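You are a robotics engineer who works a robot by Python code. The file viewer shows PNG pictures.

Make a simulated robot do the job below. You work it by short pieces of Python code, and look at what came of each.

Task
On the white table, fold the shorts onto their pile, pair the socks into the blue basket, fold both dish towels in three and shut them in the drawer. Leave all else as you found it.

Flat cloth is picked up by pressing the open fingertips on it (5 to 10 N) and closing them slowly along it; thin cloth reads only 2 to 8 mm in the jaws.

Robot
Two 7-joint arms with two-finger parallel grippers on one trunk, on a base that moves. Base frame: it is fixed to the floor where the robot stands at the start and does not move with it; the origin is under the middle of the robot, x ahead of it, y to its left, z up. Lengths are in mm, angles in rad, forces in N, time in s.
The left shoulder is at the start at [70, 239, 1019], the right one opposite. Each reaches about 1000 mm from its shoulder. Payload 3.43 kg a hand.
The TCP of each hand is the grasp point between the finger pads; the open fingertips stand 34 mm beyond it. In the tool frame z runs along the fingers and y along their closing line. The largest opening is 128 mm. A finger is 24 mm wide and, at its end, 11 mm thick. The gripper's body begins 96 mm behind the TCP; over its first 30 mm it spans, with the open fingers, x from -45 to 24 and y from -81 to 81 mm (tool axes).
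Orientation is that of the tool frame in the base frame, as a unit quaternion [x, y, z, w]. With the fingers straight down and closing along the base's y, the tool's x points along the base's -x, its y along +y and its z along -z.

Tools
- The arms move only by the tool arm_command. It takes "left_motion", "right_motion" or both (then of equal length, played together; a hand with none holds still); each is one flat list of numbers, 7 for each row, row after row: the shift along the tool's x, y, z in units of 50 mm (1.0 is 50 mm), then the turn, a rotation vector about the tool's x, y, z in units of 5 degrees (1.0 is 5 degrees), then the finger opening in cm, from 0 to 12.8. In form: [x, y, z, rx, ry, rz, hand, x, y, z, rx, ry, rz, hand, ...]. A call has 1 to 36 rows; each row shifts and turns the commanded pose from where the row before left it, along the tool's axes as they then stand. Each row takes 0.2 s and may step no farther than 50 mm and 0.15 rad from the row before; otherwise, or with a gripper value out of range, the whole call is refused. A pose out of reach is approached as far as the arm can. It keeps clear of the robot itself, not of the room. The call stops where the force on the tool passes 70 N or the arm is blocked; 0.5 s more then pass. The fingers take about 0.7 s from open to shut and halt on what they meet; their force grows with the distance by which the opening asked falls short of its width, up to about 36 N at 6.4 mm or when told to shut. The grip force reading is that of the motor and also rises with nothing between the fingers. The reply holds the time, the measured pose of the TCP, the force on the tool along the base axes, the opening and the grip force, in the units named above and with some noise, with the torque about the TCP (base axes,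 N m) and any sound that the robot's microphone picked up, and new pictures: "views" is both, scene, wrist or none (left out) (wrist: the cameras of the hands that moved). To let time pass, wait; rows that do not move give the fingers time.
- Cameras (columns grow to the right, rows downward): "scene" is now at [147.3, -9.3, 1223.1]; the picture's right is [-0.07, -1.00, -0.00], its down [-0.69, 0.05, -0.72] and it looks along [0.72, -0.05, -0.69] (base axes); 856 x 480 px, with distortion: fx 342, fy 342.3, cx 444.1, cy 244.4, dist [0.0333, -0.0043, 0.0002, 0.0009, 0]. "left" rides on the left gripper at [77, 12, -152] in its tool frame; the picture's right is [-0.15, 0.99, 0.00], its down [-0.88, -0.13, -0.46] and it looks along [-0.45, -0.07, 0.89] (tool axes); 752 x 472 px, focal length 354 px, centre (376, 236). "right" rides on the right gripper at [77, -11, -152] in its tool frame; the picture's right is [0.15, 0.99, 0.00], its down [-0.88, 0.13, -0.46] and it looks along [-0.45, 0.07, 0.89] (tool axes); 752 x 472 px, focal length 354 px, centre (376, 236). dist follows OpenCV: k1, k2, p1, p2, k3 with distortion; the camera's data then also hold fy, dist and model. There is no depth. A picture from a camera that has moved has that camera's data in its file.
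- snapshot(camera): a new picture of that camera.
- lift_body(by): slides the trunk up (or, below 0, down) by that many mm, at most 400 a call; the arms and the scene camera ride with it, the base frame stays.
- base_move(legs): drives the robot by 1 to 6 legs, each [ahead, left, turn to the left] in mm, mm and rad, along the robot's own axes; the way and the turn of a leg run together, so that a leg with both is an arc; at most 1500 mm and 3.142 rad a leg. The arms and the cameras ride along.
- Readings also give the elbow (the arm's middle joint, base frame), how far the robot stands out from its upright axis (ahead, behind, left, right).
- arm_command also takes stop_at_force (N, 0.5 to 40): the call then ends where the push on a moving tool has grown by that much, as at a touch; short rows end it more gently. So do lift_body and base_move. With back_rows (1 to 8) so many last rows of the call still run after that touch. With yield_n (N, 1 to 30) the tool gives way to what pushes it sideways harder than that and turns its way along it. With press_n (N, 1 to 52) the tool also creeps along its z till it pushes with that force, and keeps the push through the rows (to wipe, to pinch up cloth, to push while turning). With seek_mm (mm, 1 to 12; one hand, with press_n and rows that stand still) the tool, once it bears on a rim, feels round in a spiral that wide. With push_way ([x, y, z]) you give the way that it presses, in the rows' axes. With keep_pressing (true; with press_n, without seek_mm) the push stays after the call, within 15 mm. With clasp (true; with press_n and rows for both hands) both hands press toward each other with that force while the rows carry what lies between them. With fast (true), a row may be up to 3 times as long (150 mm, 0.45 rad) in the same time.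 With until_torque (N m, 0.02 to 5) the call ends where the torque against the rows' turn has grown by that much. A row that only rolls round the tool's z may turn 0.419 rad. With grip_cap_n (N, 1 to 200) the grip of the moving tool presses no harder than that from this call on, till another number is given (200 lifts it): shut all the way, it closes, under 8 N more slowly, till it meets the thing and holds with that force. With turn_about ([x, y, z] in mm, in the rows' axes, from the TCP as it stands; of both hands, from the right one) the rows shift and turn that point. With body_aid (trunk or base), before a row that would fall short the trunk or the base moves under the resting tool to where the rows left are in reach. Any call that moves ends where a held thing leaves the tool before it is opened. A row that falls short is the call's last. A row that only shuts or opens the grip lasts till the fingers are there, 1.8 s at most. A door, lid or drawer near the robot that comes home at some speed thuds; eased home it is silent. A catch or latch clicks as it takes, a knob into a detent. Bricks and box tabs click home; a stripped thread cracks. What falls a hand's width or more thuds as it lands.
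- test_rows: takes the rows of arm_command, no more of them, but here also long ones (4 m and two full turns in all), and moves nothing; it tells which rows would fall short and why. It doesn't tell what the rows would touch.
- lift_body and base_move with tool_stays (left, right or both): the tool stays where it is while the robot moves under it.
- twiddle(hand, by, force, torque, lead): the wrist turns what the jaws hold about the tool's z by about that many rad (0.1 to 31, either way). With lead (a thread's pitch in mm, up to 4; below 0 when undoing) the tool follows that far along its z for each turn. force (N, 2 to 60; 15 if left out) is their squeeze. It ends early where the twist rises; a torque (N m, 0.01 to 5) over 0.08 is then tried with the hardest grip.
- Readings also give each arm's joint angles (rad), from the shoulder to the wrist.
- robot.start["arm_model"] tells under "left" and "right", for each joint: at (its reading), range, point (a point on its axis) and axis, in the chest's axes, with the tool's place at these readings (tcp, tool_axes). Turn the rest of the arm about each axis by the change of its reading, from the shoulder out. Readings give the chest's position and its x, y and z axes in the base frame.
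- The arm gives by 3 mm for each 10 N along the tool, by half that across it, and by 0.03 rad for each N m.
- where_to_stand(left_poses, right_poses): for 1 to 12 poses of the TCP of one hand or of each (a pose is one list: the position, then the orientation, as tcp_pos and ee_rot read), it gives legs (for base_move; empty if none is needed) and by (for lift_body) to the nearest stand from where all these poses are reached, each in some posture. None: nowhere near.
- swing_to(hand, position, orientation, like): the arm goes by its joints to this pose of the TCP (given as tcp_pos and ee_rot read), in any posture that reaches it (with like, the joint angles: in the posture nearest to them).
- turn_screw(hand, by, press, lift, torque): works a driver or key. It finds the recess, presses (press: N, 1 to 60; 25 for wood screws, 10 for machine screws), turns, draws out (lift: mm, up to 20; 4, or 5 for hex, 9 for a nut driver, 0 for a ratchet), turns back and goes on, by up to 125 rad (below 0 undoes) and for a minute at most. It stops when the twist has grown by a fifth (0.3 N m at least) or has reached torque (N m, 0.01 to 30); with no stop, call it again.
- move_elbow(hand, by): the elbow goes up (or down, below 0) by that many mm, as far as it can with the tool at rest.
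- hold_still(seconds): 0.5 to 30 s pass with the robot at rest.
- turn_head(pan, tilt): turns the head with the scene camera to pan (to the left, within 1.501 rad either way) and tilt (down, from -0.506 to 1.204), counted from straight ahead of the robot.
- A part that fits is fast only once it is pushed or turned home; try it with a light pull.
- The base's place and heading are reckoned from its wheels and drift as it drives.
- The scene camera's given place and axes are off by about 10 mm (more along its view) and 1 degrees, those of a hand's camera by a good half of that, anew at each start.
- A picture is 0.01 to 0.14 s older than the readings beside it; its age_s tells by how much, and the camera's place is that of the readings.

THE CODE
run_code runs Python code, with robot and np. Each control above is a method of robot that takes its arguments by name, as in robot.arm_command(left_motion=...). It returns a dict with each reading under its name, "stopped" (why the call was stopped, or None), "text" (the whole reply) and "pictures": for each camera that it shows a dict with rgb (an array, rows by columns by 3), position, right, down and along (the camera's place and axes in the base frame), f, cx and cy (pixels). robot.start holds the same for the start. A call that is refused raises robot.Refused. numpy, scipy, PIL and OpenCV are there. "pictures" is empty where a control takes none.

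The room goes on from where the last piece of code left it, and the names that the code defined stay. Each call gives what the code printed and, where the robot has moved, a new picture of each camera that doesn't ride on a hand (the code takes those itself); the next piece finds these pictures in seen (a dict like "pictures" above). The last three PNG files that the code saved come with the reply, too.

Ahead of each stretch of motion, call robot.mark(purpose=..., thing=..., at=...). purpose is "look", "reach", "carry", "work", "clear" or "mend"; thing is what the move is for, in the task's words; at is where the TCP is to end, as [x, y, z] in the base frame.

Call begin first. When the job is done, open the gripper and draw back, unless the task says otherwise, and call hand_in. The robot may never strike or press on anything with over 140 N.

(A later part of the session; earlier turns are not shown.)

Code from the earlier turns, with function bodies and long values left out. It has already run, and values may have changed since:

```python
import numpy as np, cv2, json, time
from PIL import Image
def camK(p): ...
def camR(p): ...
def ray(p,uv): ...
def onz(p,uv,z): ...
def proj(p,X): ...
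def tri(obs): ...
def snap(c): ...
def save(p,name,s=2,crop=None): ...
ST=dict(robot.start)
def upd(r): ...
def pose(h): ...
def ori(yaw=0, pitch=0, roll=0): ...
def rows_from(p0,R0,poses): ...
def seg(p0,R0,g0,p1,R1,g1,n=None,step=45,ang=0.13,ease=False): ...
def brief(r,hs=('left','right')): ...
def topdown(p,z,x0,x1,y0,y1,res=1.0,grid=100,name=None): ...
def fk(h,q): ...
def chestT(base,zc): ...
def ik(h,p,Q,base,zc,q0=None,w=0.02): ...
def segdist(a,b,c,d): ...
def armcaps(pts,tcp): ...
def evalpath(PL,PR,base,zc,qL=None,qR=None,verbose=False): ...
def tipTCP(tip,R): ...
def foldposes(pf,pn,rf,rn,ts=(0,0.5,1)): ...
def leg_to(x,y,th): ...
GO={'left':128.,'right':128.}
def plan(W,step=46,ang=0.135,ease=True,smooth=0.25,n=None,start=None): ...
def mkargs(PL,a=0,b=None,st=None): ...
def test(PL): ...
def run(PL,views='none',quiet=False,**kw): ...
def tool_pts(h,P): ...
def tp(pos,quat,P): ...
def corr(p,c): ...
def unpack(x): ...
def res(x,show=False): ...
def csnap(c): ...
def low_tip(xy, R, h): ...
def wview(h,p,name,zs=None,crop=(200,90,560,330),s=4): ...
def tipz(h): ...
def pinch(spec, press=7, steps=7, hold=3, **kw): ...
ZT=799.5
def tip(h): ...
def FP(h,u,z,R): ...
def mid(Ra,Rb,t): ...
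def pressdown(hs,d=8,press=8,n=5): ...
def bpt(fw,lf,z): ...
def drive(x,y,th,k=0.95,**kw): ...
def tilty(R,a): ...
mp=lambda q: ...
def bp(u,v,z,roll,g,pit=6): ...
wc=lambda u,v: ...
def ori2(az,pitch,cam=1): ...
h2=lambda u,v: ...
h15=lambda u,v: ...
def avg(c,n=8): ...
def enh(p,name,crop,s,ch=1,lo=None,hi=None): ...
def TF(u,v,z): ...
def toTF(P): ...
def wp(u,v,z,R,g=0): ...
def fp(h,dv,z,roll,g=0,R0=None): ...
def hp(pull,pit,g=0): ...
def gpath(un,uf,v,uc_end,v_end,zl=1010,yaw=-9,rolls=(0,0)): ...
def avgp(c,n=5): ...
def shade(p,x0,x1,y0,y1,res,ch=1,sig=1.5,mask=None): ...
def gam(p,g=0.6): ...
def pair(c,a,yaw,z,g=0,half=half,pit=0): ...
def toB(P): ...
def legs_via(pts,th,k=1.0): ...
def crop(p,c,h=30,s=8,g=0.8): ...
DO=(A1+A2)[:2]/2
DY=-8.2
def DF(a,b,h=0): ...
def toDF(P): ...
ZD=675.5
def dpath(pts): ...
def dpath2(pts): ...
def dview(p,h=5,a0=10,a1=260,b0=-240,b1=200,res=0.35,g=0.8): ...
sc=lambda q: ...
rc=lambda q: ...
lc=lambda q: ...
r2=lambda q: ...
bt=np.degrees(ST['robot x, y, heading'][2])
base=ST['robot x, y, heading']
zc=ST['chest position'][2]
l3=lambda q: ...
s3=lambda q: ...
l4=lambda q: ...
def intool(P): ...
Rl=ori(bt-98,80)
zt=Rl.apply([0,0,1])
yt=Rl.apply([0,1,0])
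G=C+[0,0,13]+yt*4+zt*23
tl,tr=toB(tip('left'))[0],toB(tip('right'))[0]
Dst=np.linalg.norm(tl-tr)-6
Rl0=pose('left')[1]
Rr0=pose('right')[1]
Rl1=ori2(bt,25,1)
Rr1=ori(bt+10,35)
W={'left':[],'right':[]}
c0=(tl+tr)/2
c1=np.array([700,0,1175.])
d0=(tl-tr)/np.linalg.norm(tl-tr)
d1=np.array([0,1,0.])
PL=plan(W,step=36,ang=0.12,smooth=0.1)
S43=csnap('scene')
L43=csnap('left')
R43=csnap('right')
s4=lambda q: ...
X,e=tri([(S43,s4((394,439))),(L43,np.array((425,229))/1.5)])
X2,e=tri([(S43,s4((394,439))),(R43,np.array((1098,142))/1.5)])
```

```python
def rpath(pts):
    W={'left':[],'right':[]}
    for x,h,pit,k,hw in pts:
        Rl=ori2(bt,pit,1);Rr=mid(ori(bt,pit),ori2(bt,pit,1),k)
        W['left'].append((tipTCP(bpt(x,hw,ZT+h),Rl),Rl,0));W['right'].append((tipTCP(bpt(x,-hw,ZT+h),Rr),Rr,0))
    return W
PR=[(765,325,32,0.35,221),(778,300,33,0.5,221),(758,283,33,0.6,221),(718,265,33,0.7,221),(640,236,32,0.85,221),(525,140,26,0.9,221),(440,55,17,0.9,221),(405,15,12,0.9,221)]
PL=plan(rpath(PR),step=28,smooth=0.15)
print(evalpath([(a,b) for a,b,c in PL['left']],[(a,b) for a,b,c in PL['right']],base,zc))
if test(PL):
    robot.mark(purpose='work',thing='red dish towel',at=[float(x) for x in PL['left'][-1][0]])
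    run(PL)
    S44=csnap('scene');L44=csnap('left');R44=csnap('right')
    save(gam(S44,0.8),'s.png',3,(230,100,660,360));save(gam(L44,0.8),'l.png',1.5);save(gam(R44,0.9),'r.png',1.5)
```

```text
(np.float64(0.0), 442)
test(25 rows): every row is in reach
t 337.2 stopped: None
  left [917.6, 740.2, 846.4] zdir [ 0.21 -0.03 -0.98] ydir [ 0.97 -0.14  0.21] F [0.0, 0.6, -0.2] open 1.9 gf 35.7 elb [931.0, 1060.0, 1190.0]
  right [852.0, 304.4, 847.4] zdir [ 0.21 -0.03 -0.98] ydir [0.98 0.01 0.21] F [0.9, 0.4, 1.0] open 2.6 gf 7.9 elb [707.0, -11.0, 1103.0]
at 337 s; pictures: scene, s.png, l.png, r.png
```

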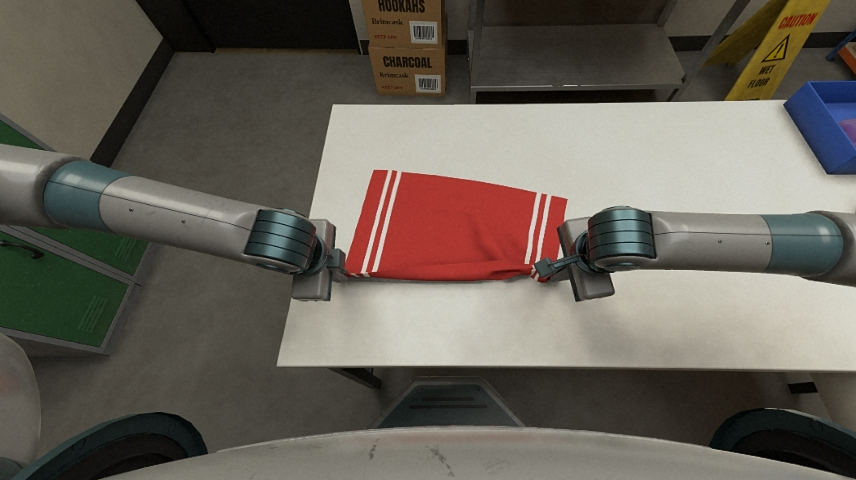

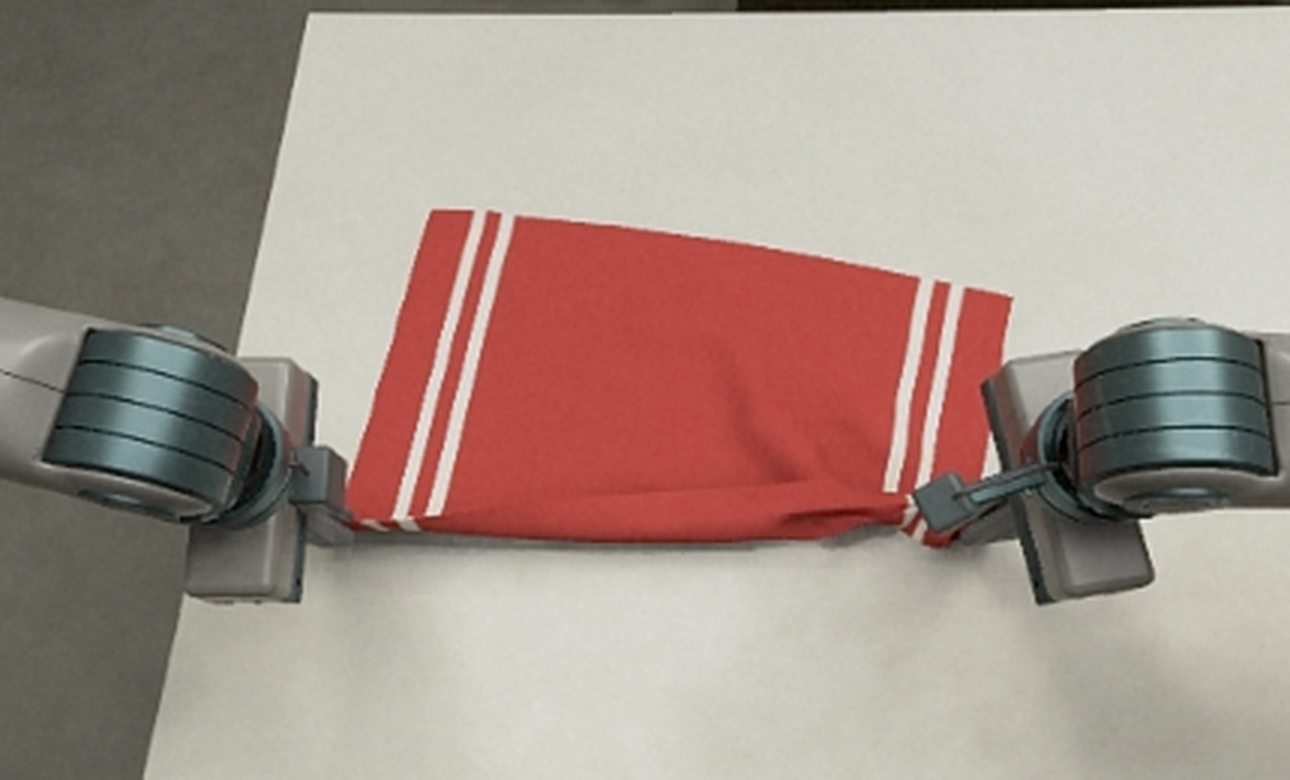

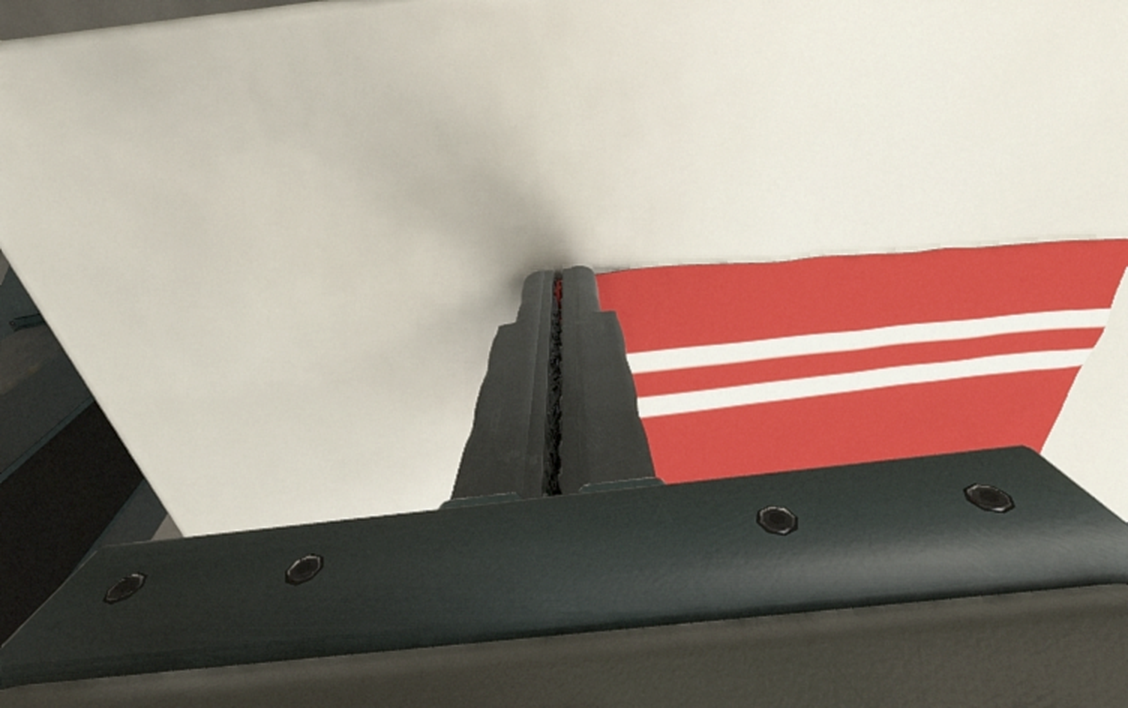

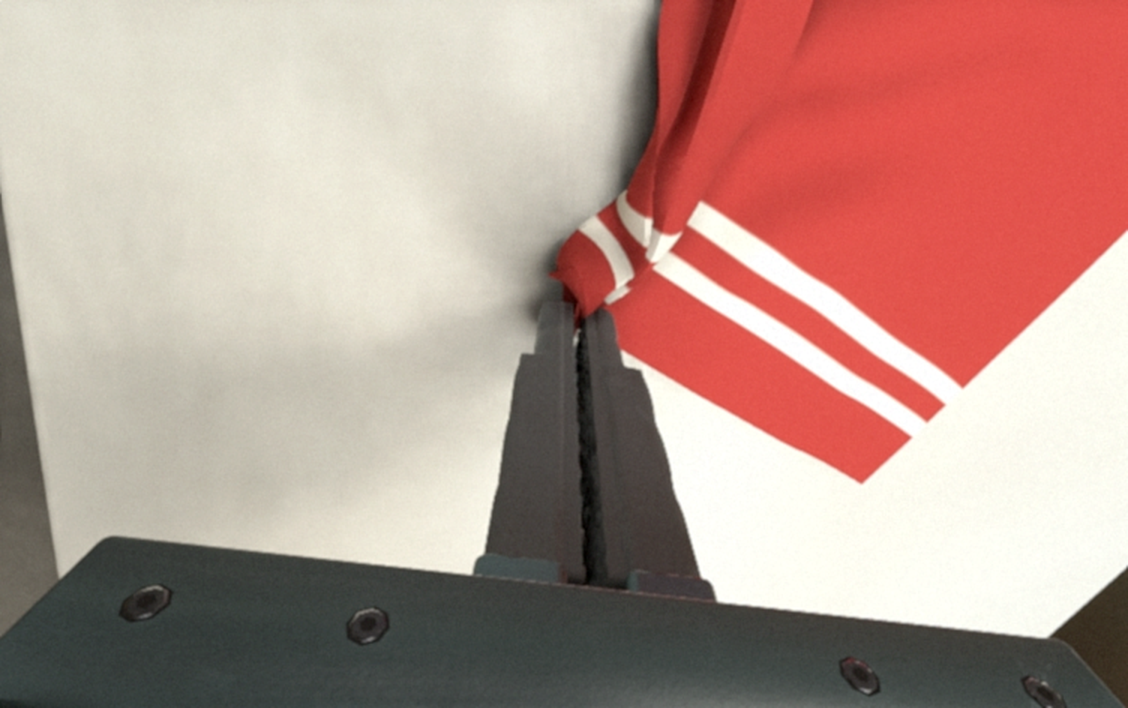

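```python
def bview(p,z=ZT+3,a0=300,a1=750,b0=-350,b1=300,res=0.5,g=0.8):
    global DO,DY,ZD
    keep=(DO,DY,ZD);bx,by,t=ST['robot x, y, heading']
    DO=np.array([bx,by]);DY=np.degrees(t);ZD=z
    try: return dview(p,0,a0,a1,b0,b1,res,g)
    finally: DO,DY,ZD=keep
Sa=avgp('scene',6);Ra=avgp('right',5)
Image.fromarray(bview(Sa)).save('a.png')
save(gam(Ra,1.1),'r.png',5,(340,0,560,260))
```

```text
at 337 s; pictures: a.png, r.png
```

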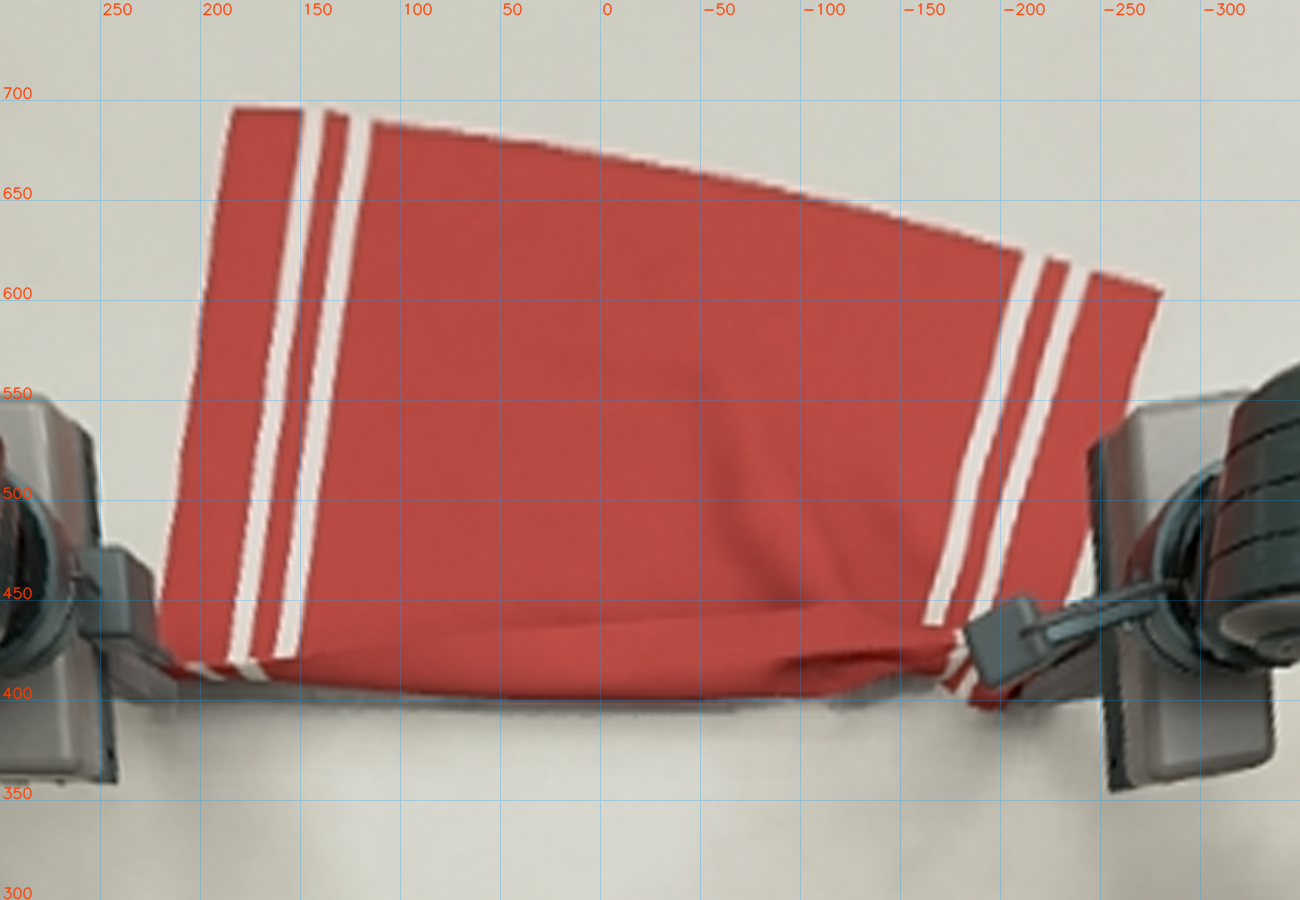

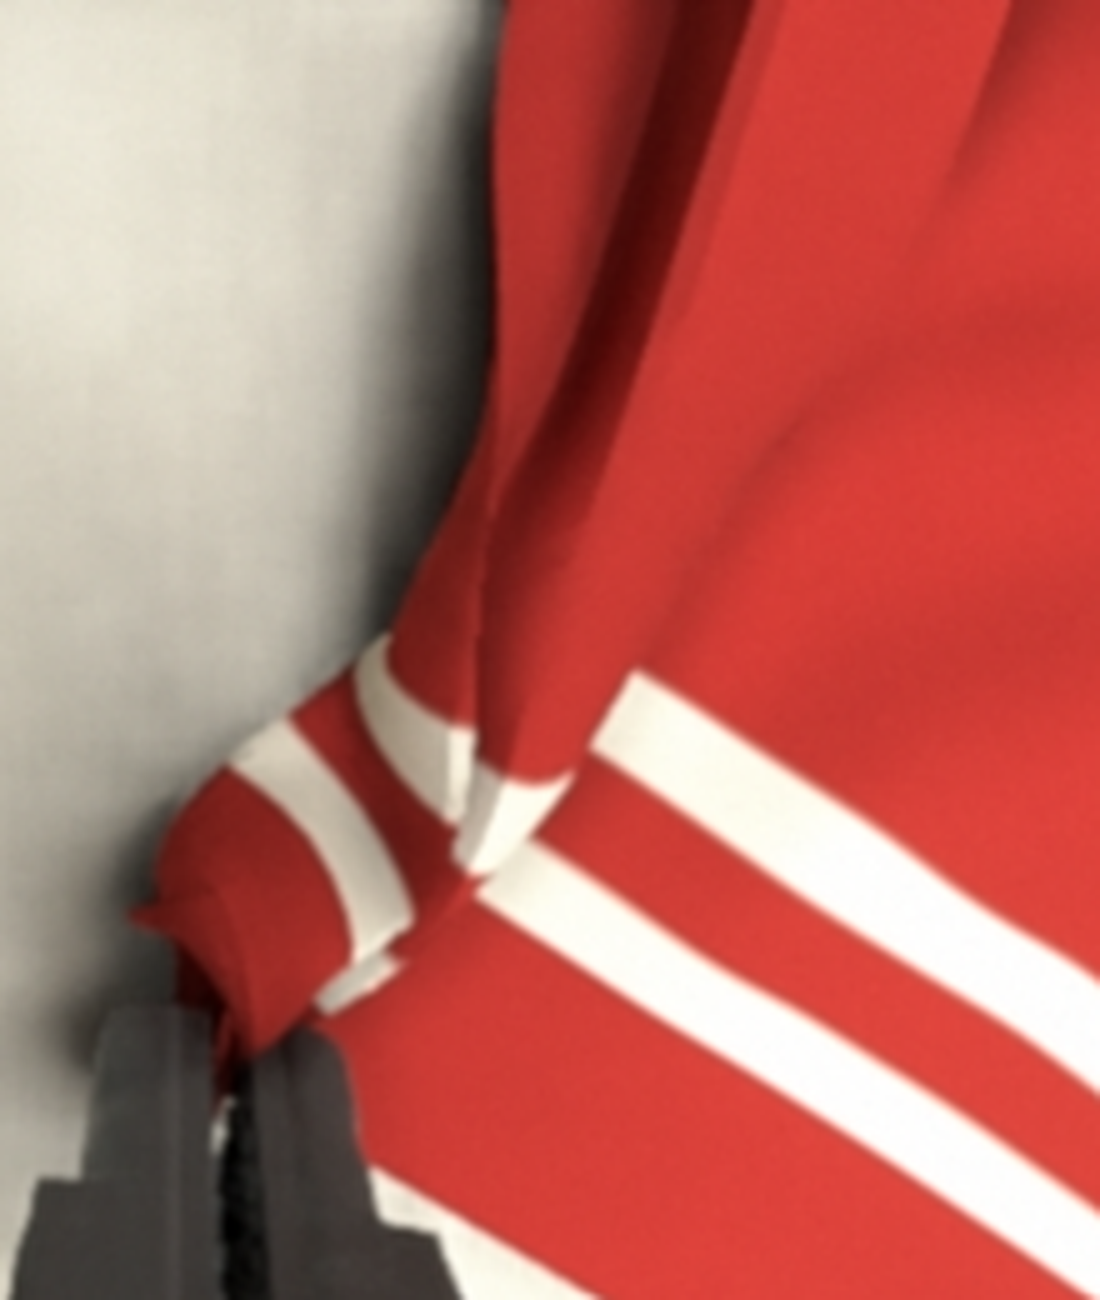

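```python
p,R=pose('right')
robot.mark(purpose='mend',thing='red dish towel',at=[float(x) for x in p+[0,0,60]])
run({'right':[(p,R,36)]})
Rr=ori2(bt+8,14,1)
PL=plan({'right':[(p+[-2,0,30],R,36),(tipTCP(bpt(392,-226,ZT+80),Rr),Rr,36)]},step=30)
if test(PL):
    run(PL)
    Sa=avgp('scene',6);Ra=avgp('right',5)
    Image.fromarray(bview(Sa)).save('a.png')
    save(gam(Ra,1.1),'r.png',4,(280,0,560,260))
```

```text
t 337.7 stopped: None
  right [852.0, 304.4, 846.6] zdir [ 0.21 -0.03 -0.98] ydir [0.98 0.01 0.21] F [0.8, 0.7, 0.9] open 35.5 gf 0.1 elb [707.0, -11.0, 1103.0]
test(4 rows): right hand would fall short: row 3, 4 (row 3: joint 4 at its end (1 is at the shoulder); short by 13.0 mm and 0.017 rad; the last pose is in reach with the trunk moved by 50.0 mm; with body_aid the robot looks for a place from which the rows are in reach)
at 338 s; pictures: scene
```

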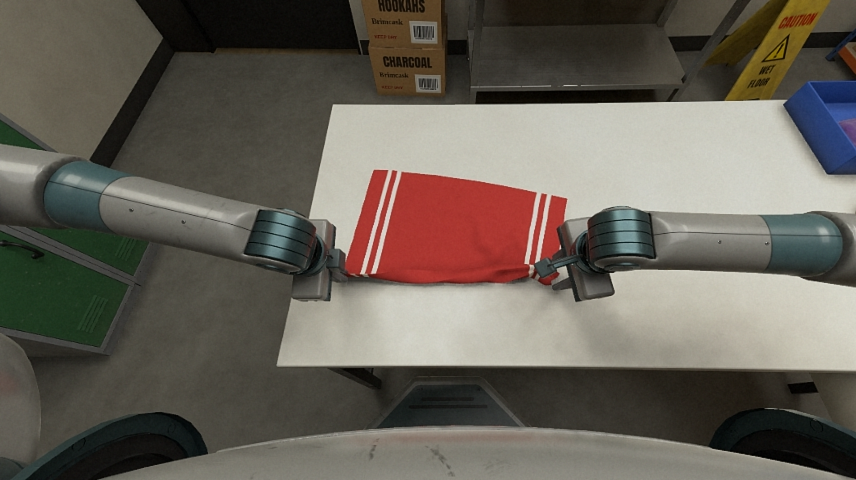

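```python
r=upd(robot.lift_body(by=90,tool_stays='left'));brief(r,['left','right']);print(ST['chest position'],ST['robot x, y, heading'])
Sa=avgp('scene',6);Ra=avgp('right',5)
Image.fromarray(bview(Sa)).save('a.png')
save(gam(Ra,1.1),'r.png',4,(260,0,540,260))
```

```text
t 340.1 stopped: None
  left [917.5, 739.9, 845.4] zdir [ 0.21 -0.03 -0.98] ydir [ 0.97 -0.14  0.21] F [-0.1, 0.7, -0.2] open 1.9 gf 36.3 elb [923.0, 1046.0, 1226.0]
  right [852.3, 304.4, 936.2] zdir [ 0.21 -0.03 -0.98] ydir [0.98 0.01 0.21] F [0.9, 0.6, -0.2] open 35.5 gf 0.1 elb [708.0, -11.0, 1193.0]
[495.5, 580.9, 1371.2] [489.7, 581.0, -0.15]
at 340 s; pictures: scene, a.png, r.png
```

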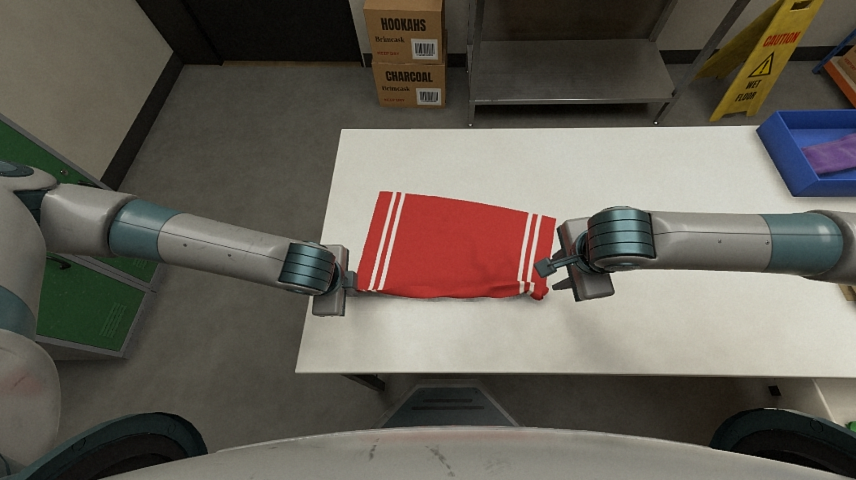

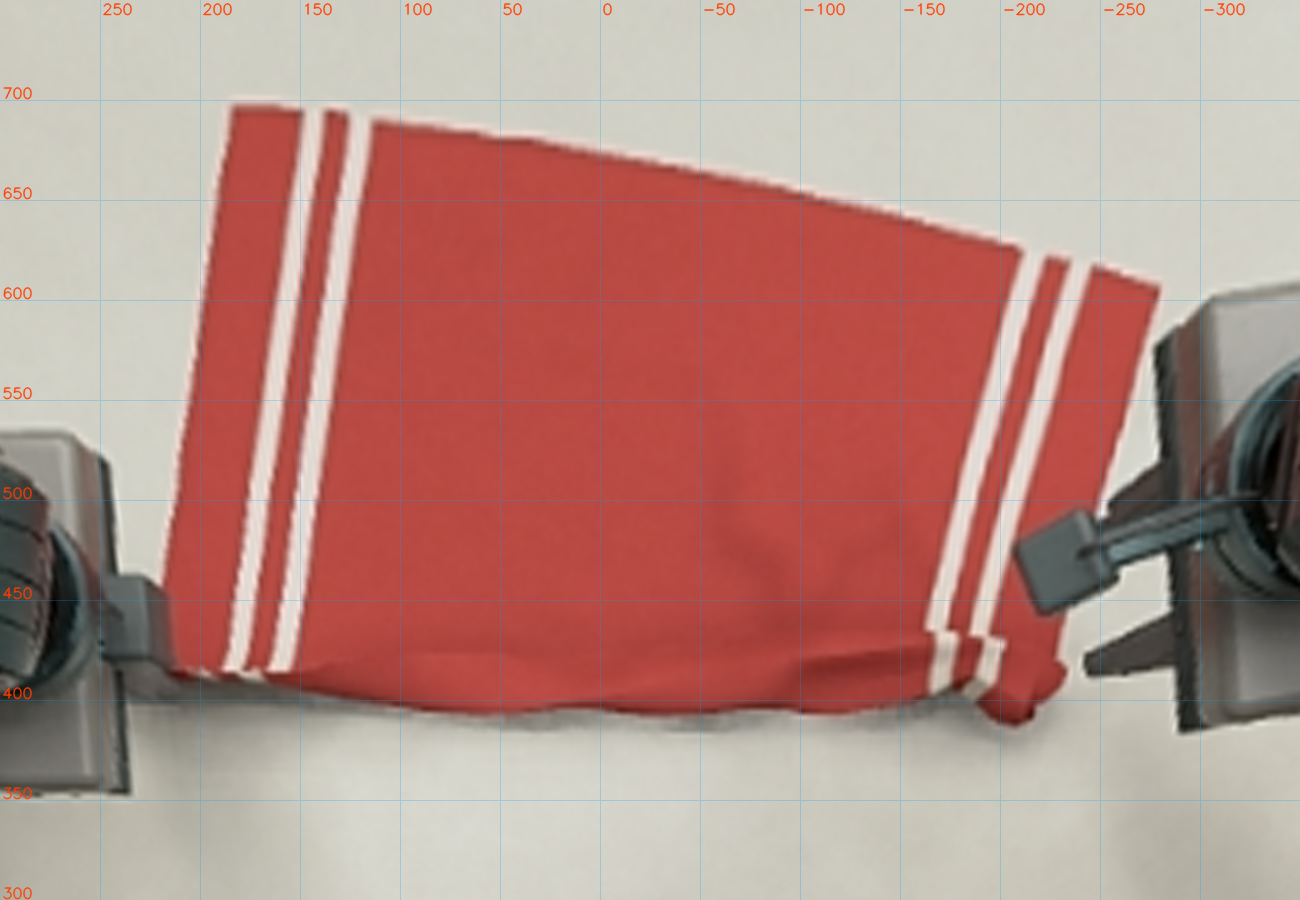

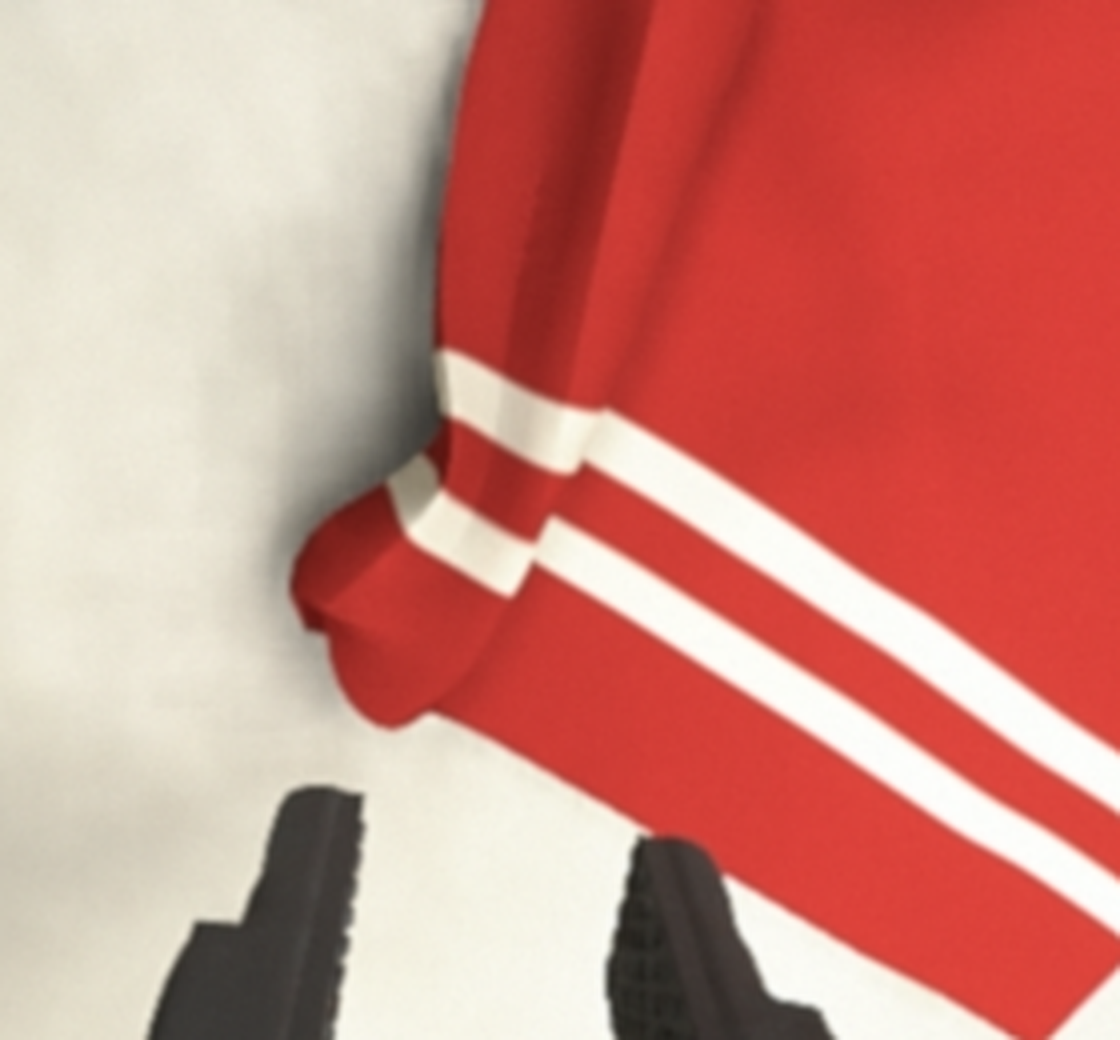

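```python
bt=np.degrees(ST['robot x, y, heading'][2]);base=ST['robot x, y, heading'];zc=ST['chest position'][2]
Rl=ori2(bt,26,1)
PL=plan({'left':[(tipTCP(bpt(388,224,ZT+11),Rl),Rl,0)]},step=12,ang=0.1)
ok=test(PL)
if ok:
    robot.mark(purpose='work',thing='red dish towel',at=[float(x) for x in PL['left'][-1][0]])
    run(PL)
    p,R=pose('left')
    robot.mark(purpose='clear',thing='red dish towel',at=[float(x) for x in p+[0,0,50]])
    run({'left':[(p,R,18)]})
    Rp=ori(bt-8.5)
    robot.mark(purpose='reach',thing='red dish towel',at=[float(x) for x in bpt(660,30,836)])
    W={'left':[(p-R.apply([0,0,1])*45,R,22),(tipTCP(bpt(372,150,ZT+85),ori(bt-45)),ori(bt-45),44),(tipTCP(bpt(385,75,ZT+70),Rp),Rp,50)],
       'right':[(tipTCP(bpt(445,-190,ZT+105),ori(bt-68,6)),ori(bt-68,6),42),(tipTCP(bpt(580,-70,ZT+95),ori(bt-35)),ori(bt-35),50),(tipTCP(bpt(660,32,ZT+70),Rp),Rp,50)]}
    PL=plan(W)
    print(evalpath([(a,b) for a,b,c in PL['left']],[(a,b) for a,b,c in PL['right']],base,zc))
    if test(PL):
        run(PL)
        Sa=avgp('scene',4);La=avgp('left',3);Ra=avgp('right',3)
        Image.fromarray(np.vstack([bview(Ra,a0=520,a1=740),bview(La,a0=300,a1=560)])).save('a.png')
        save(gam(La,0.9),'l.png',1.8)
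```

```text
test(4 rows): every row is in reach
t 341.4 stopped: None
  left [891.7, 746.4, 842.2] zdir [ 0.43 -0.07 -0.9 ] ydir [ 0.89 -0.13  0.43] F [0.1, 1.6, -0.2] open 1.9 gf 35.8 elb [890.0, 1058.0, 1184.0]
t 342.0 stopped: None
  left [892.0, 746.7, 842.3] zdir [ 0.43 -0.07 -0.9 ] ydir [ 0.89 -0.13  0.43] F [0.2, 1.6, -0.6] open 17.8 gf 0.1 elb [890.0, 1059.0, 1185.0]
(np.float64(0.0), 250)
test(15 rows): every row is in reach
t 345.8 stopped: None
  left [880.8, 598.2, 903.2] zdir [ 0.01  0.01 -1.  ] ydir [0.3  0.96 0.01] F [0.3, 1.1, -0.5] open 48.8 gf 0.0 elb [930.0, 931.0, 1131.0]
  right [1147.4, 514.4, 903.8] zdir [-0.  0. -1.] ydir [0.3  0.96 0.  ] F [0.7, 0.4, 0.3] open 49.6 gf 0.1 elb [922.0, 269.0, 1219.0]
at 346 s; pictures: scene, a.png, l.png
```

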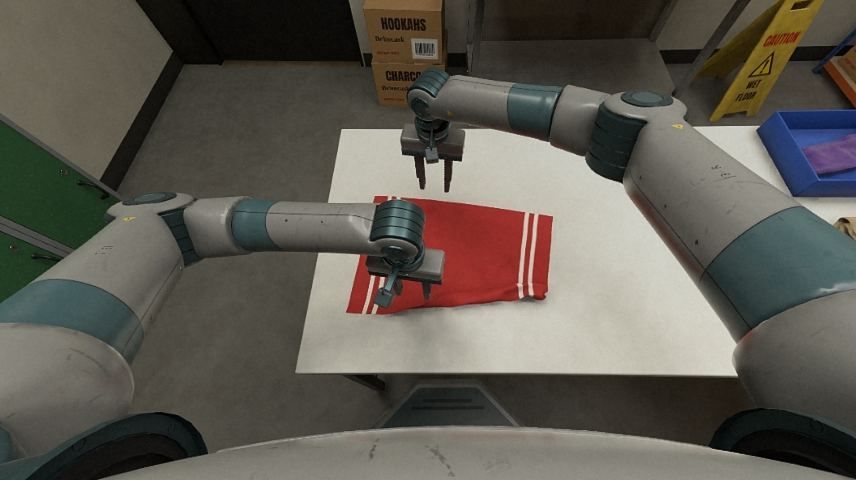

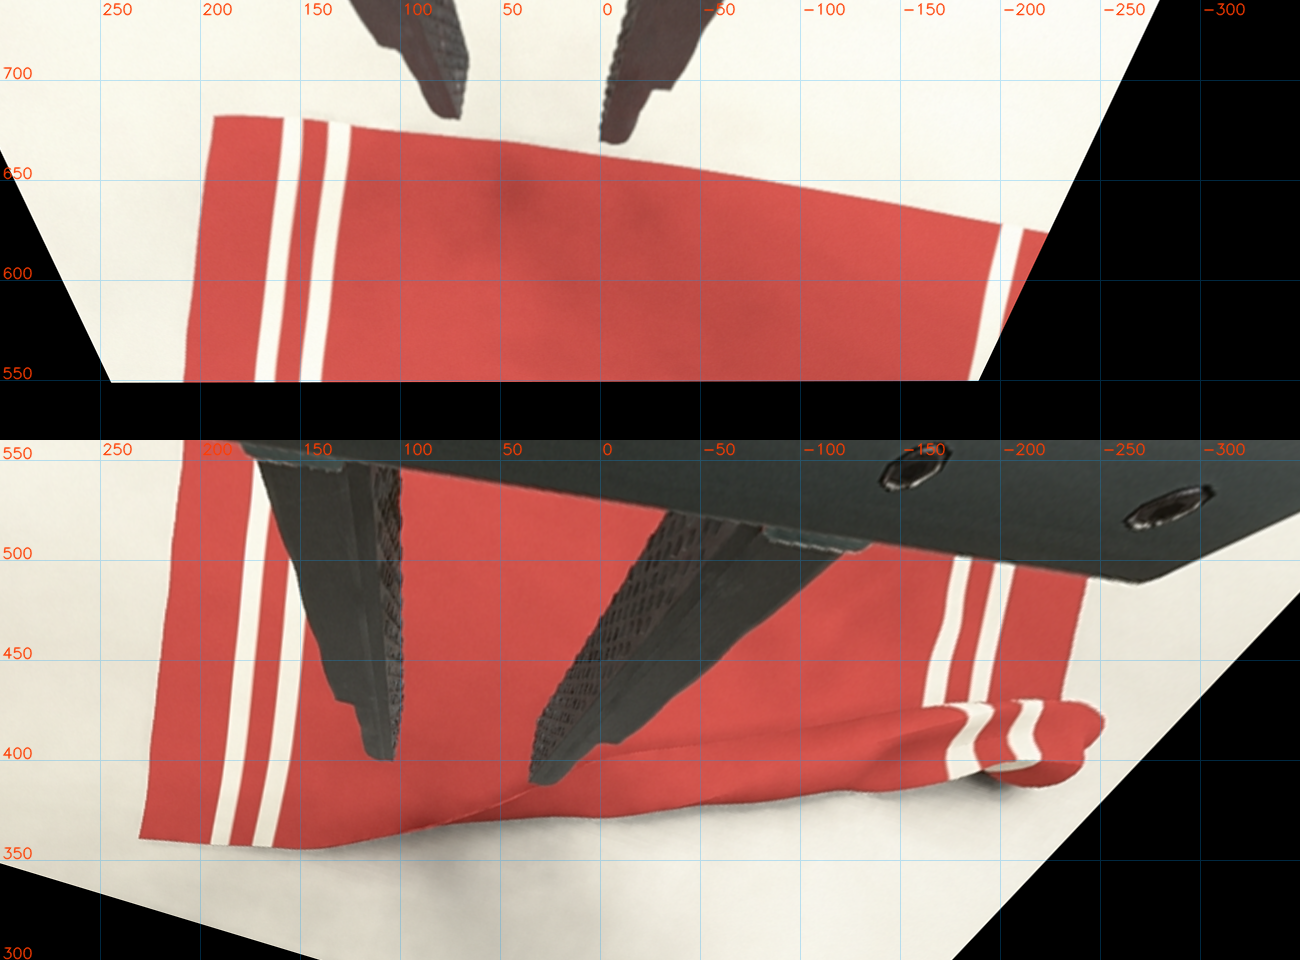

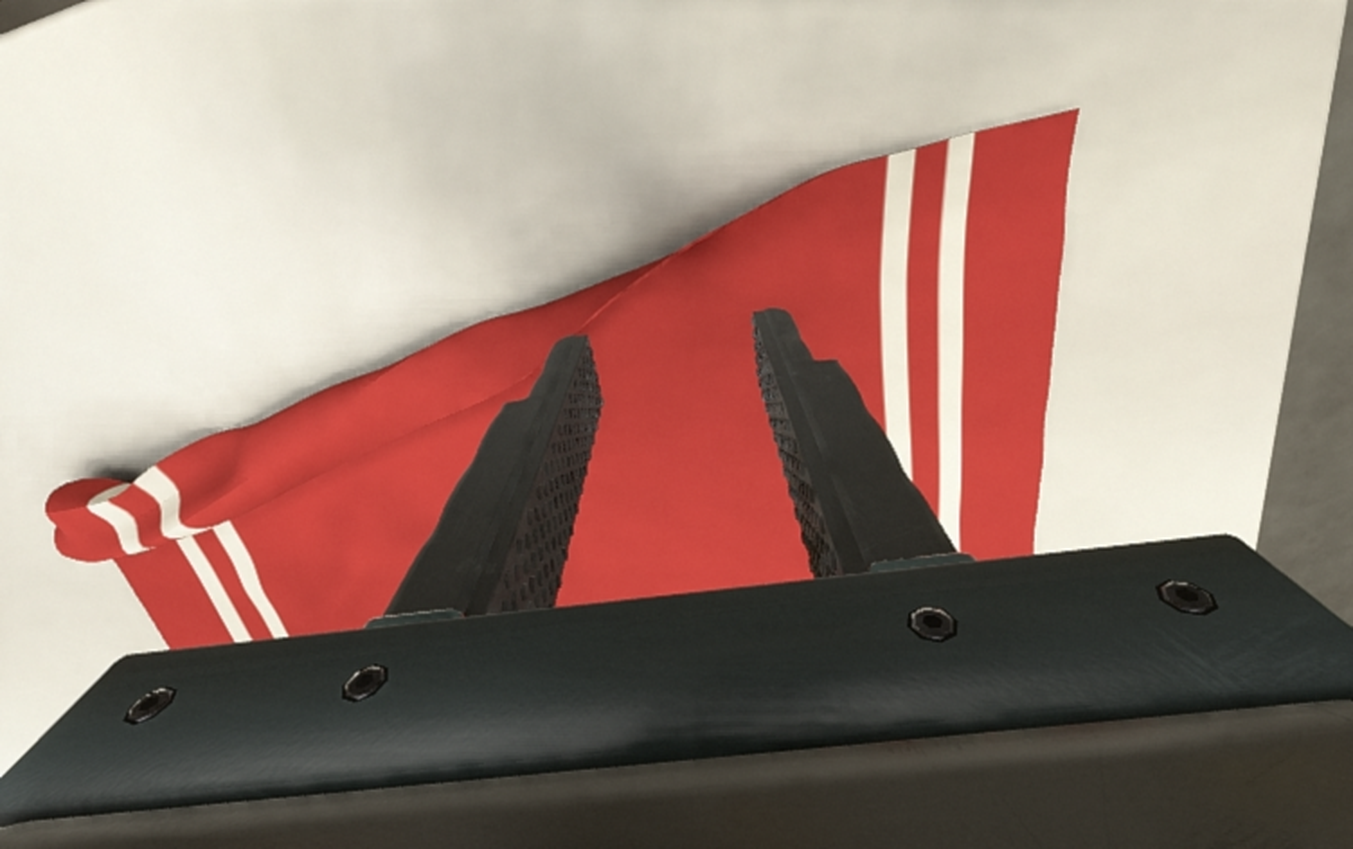

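```python
Rp=ori(bt-7.5)
W={'left':[(tipTCP(bpt(412,68,ZT+30),Rp),Rp,48),(tipTCP(bpt(408,68,ZT+8),Rp),Rp,48),(tipTCP(bpt(385,71,ZT+7),Rp),Rp,48),(tipTCP(bpt(364,73,ZT+7),Rp),Rp,48)],
   'right':[(tipTCP(bpt(654,37,ZT+45),Rp),Rp,48),(tipTCP(bpt(652,38,ZT+28),Rp),Rp,48),(tipTCP(bpt(650,39,ZT+18),Rp),Rp,48),(tipTCP(bpt(650,39,ZT+11),Rp),Rp,48)]}
PL=plan(W,step=13,smooth=0.08)
if test(PL):
    robot.mark(purpose='reach',thing='red dish towel',at=[float(x) for x in PL['left'][-1][0]])
    run(PL)
    Sa=avgp('scene',4);La=avgp('left',3);Ra=avgp('right',3)
    Image.fromarray(np.vstack([bview(Ra,a0=560,a1=740),bview(La,a0=290,a1=500),bview(Sa,a0=290,a1=500)])).save('a.png')
    save(gam(La,0.9),'l.png',1.8)
```

```text
test(10 rows): every row is in reach
t 349.0 stopped: None
  left [861.2, 598.2, 840.8] zdir [-0.   -0.01 -1.  ] ydir [ 0.28  0.96 -0.01] F [0.0, -0.1, 0.4] open 48.8 gf 0.0 elb [903.0, 934.0, 1100.0]
  right [1137.7, 522.6, 844.5] zdir [ 0. -0. -1.] ydir [ 0.27  0.96 -0.  ] F [1.3, 0.4, 0.1] open 49.6 gf 0.1 elb [912.0, 290.0, 1189.0]
at 349 s; pictures: scene, a.png, l.png
```

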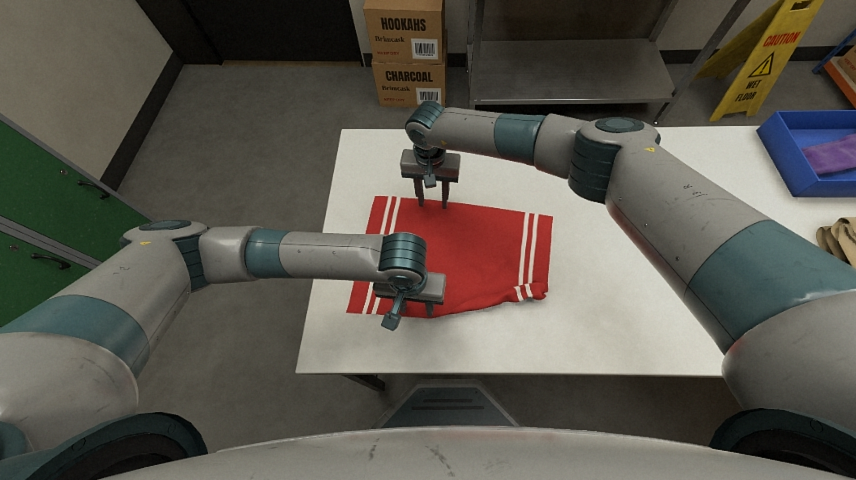

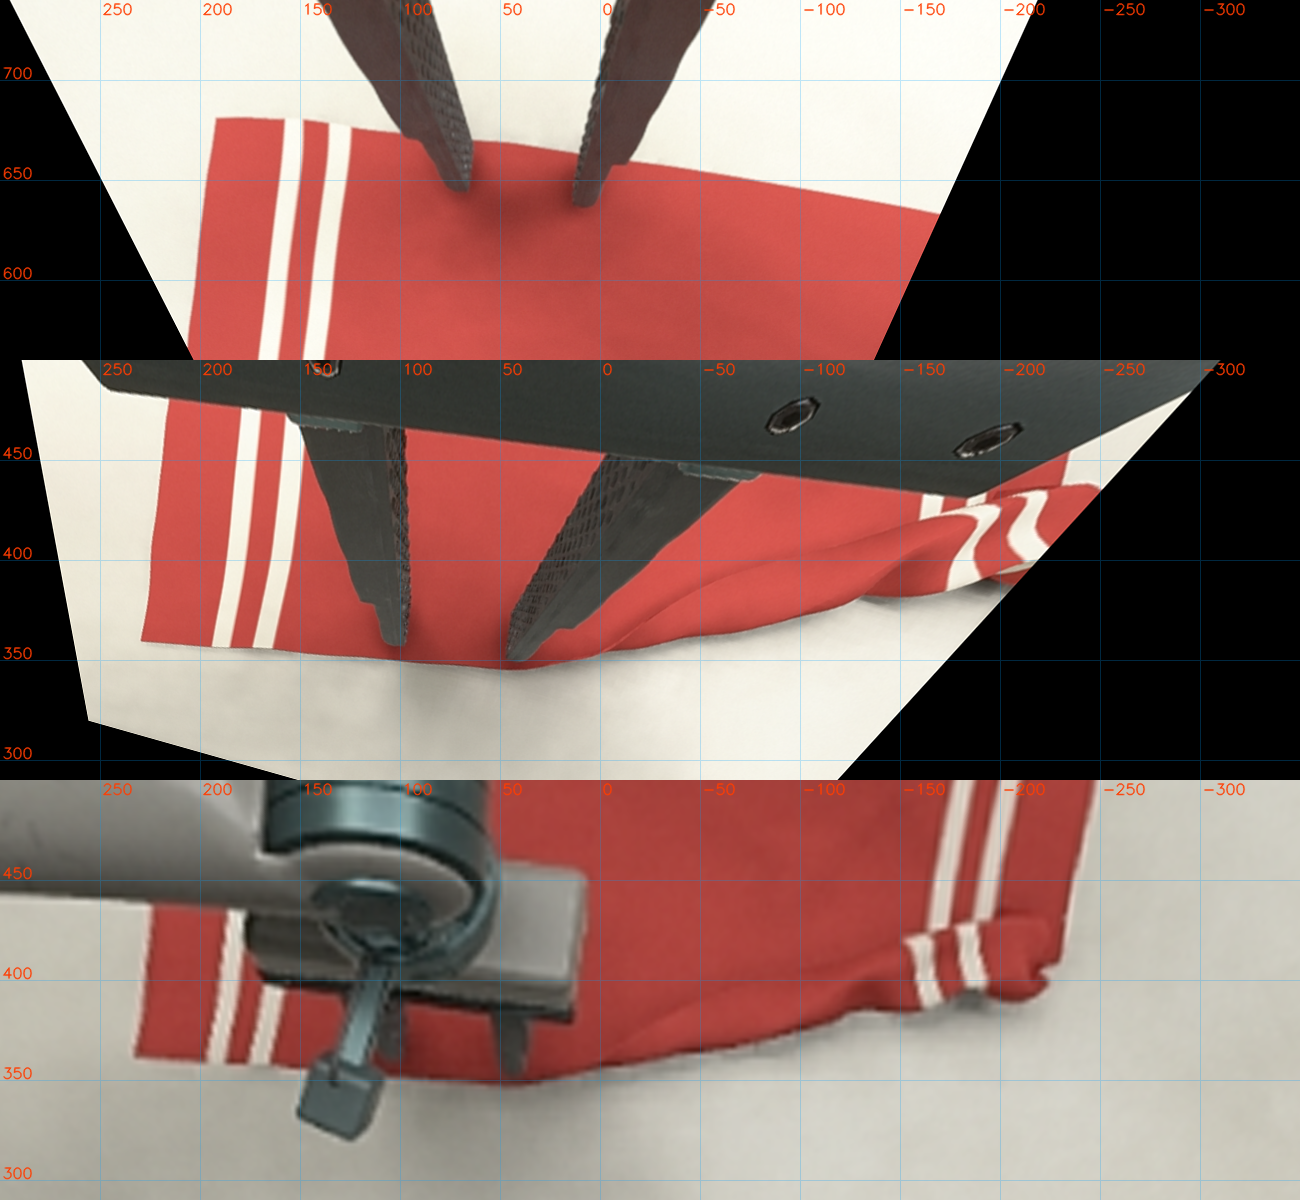

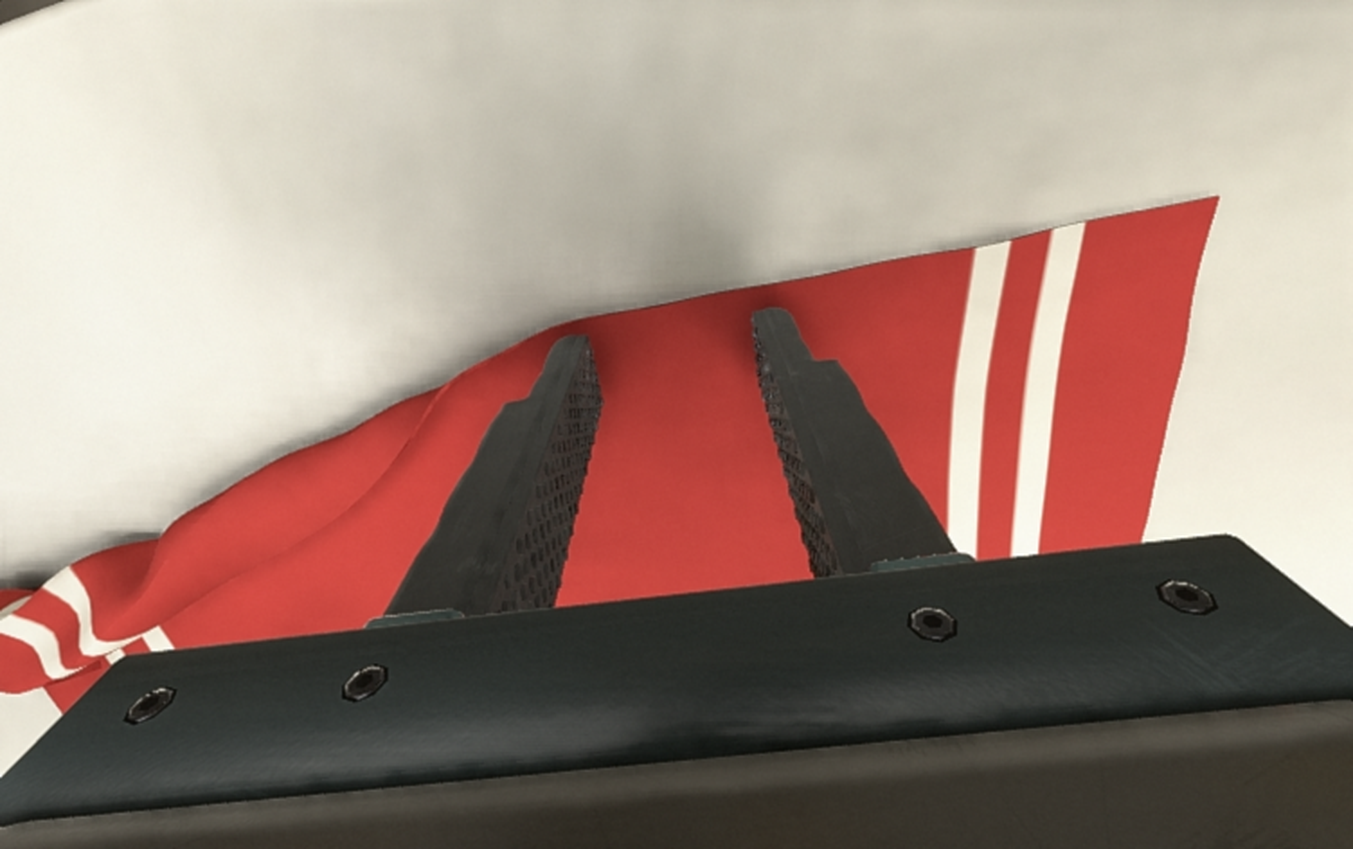

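```python
robot.mark(purpose='work',thing='red dish towel',at=[float(x) for x in pose('right')[0]-[0,0,9]])
PL={}
for h,d in (('left',4.5),('right',8)):
    p,R=pose(h)
    if h=='left': p=p+(bpt(1.5,0,0)-bpt(0,0,0))
    PL[h]=[(p+[0,0,-d*t],R,GO[h]) for t in [0.6]+[1]*4]
r=run(PL,press_n=8);print([round(tipz(h),1) for h in ('left','right')])
pinch({'left':0,'right':0},press=7,steps=7,hold=3)
L45=csnap('left');R45=csnap('right')
Image.fromarray(np.hstack([np.array(Image.fromarray(gam(q,0.8)).crop((270,110,490,320)).resize((770,735),Image.LANCZOS)) for q in (L45,R45)])).save('a.png')
```

```text
t 350.4 stopped: None
  left [861.9, 596.8, 835.5] zdir [-0. -0. -1.] ydir [ 0.28  0.96 -0.  ] F [-1.2, 0.6, 8.4] open 48.5 gf 0.0 elb [903.0, 931.0, 1098.0]
  right [1137.6, 522.6, 835.7] zdir [ 0. -0. -1.] ydir [0.27 0.96 0.  ] F [-0.6, 0.6, 9.1] open 46.6 gf 0.5 elb [910.0, 295.0, 1184.0]
[np.float64(801.5), np.float64(801.7)]
t 356.3 stopped: None
  left [861.9, 596.7, 835.5] zdir [-0. -0. -1.] ydir [ 0.28  0.96 -0.  ] F [0.0, 0.4, 7.4] open 2.2 gf 35.8 elb [902.0, 932.0, 1097.0]
  right [1138.0, 521.3, 835.8] zdir [-0. -0. -1.] ydir [ 0.28  0.96 -0.  ] F [0.8, -1.0, 6.4] open 2.6 gf 31.1 elb [910.0, 295.0, 1185.0]
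at 356 s; pictures: scene, a.png
```

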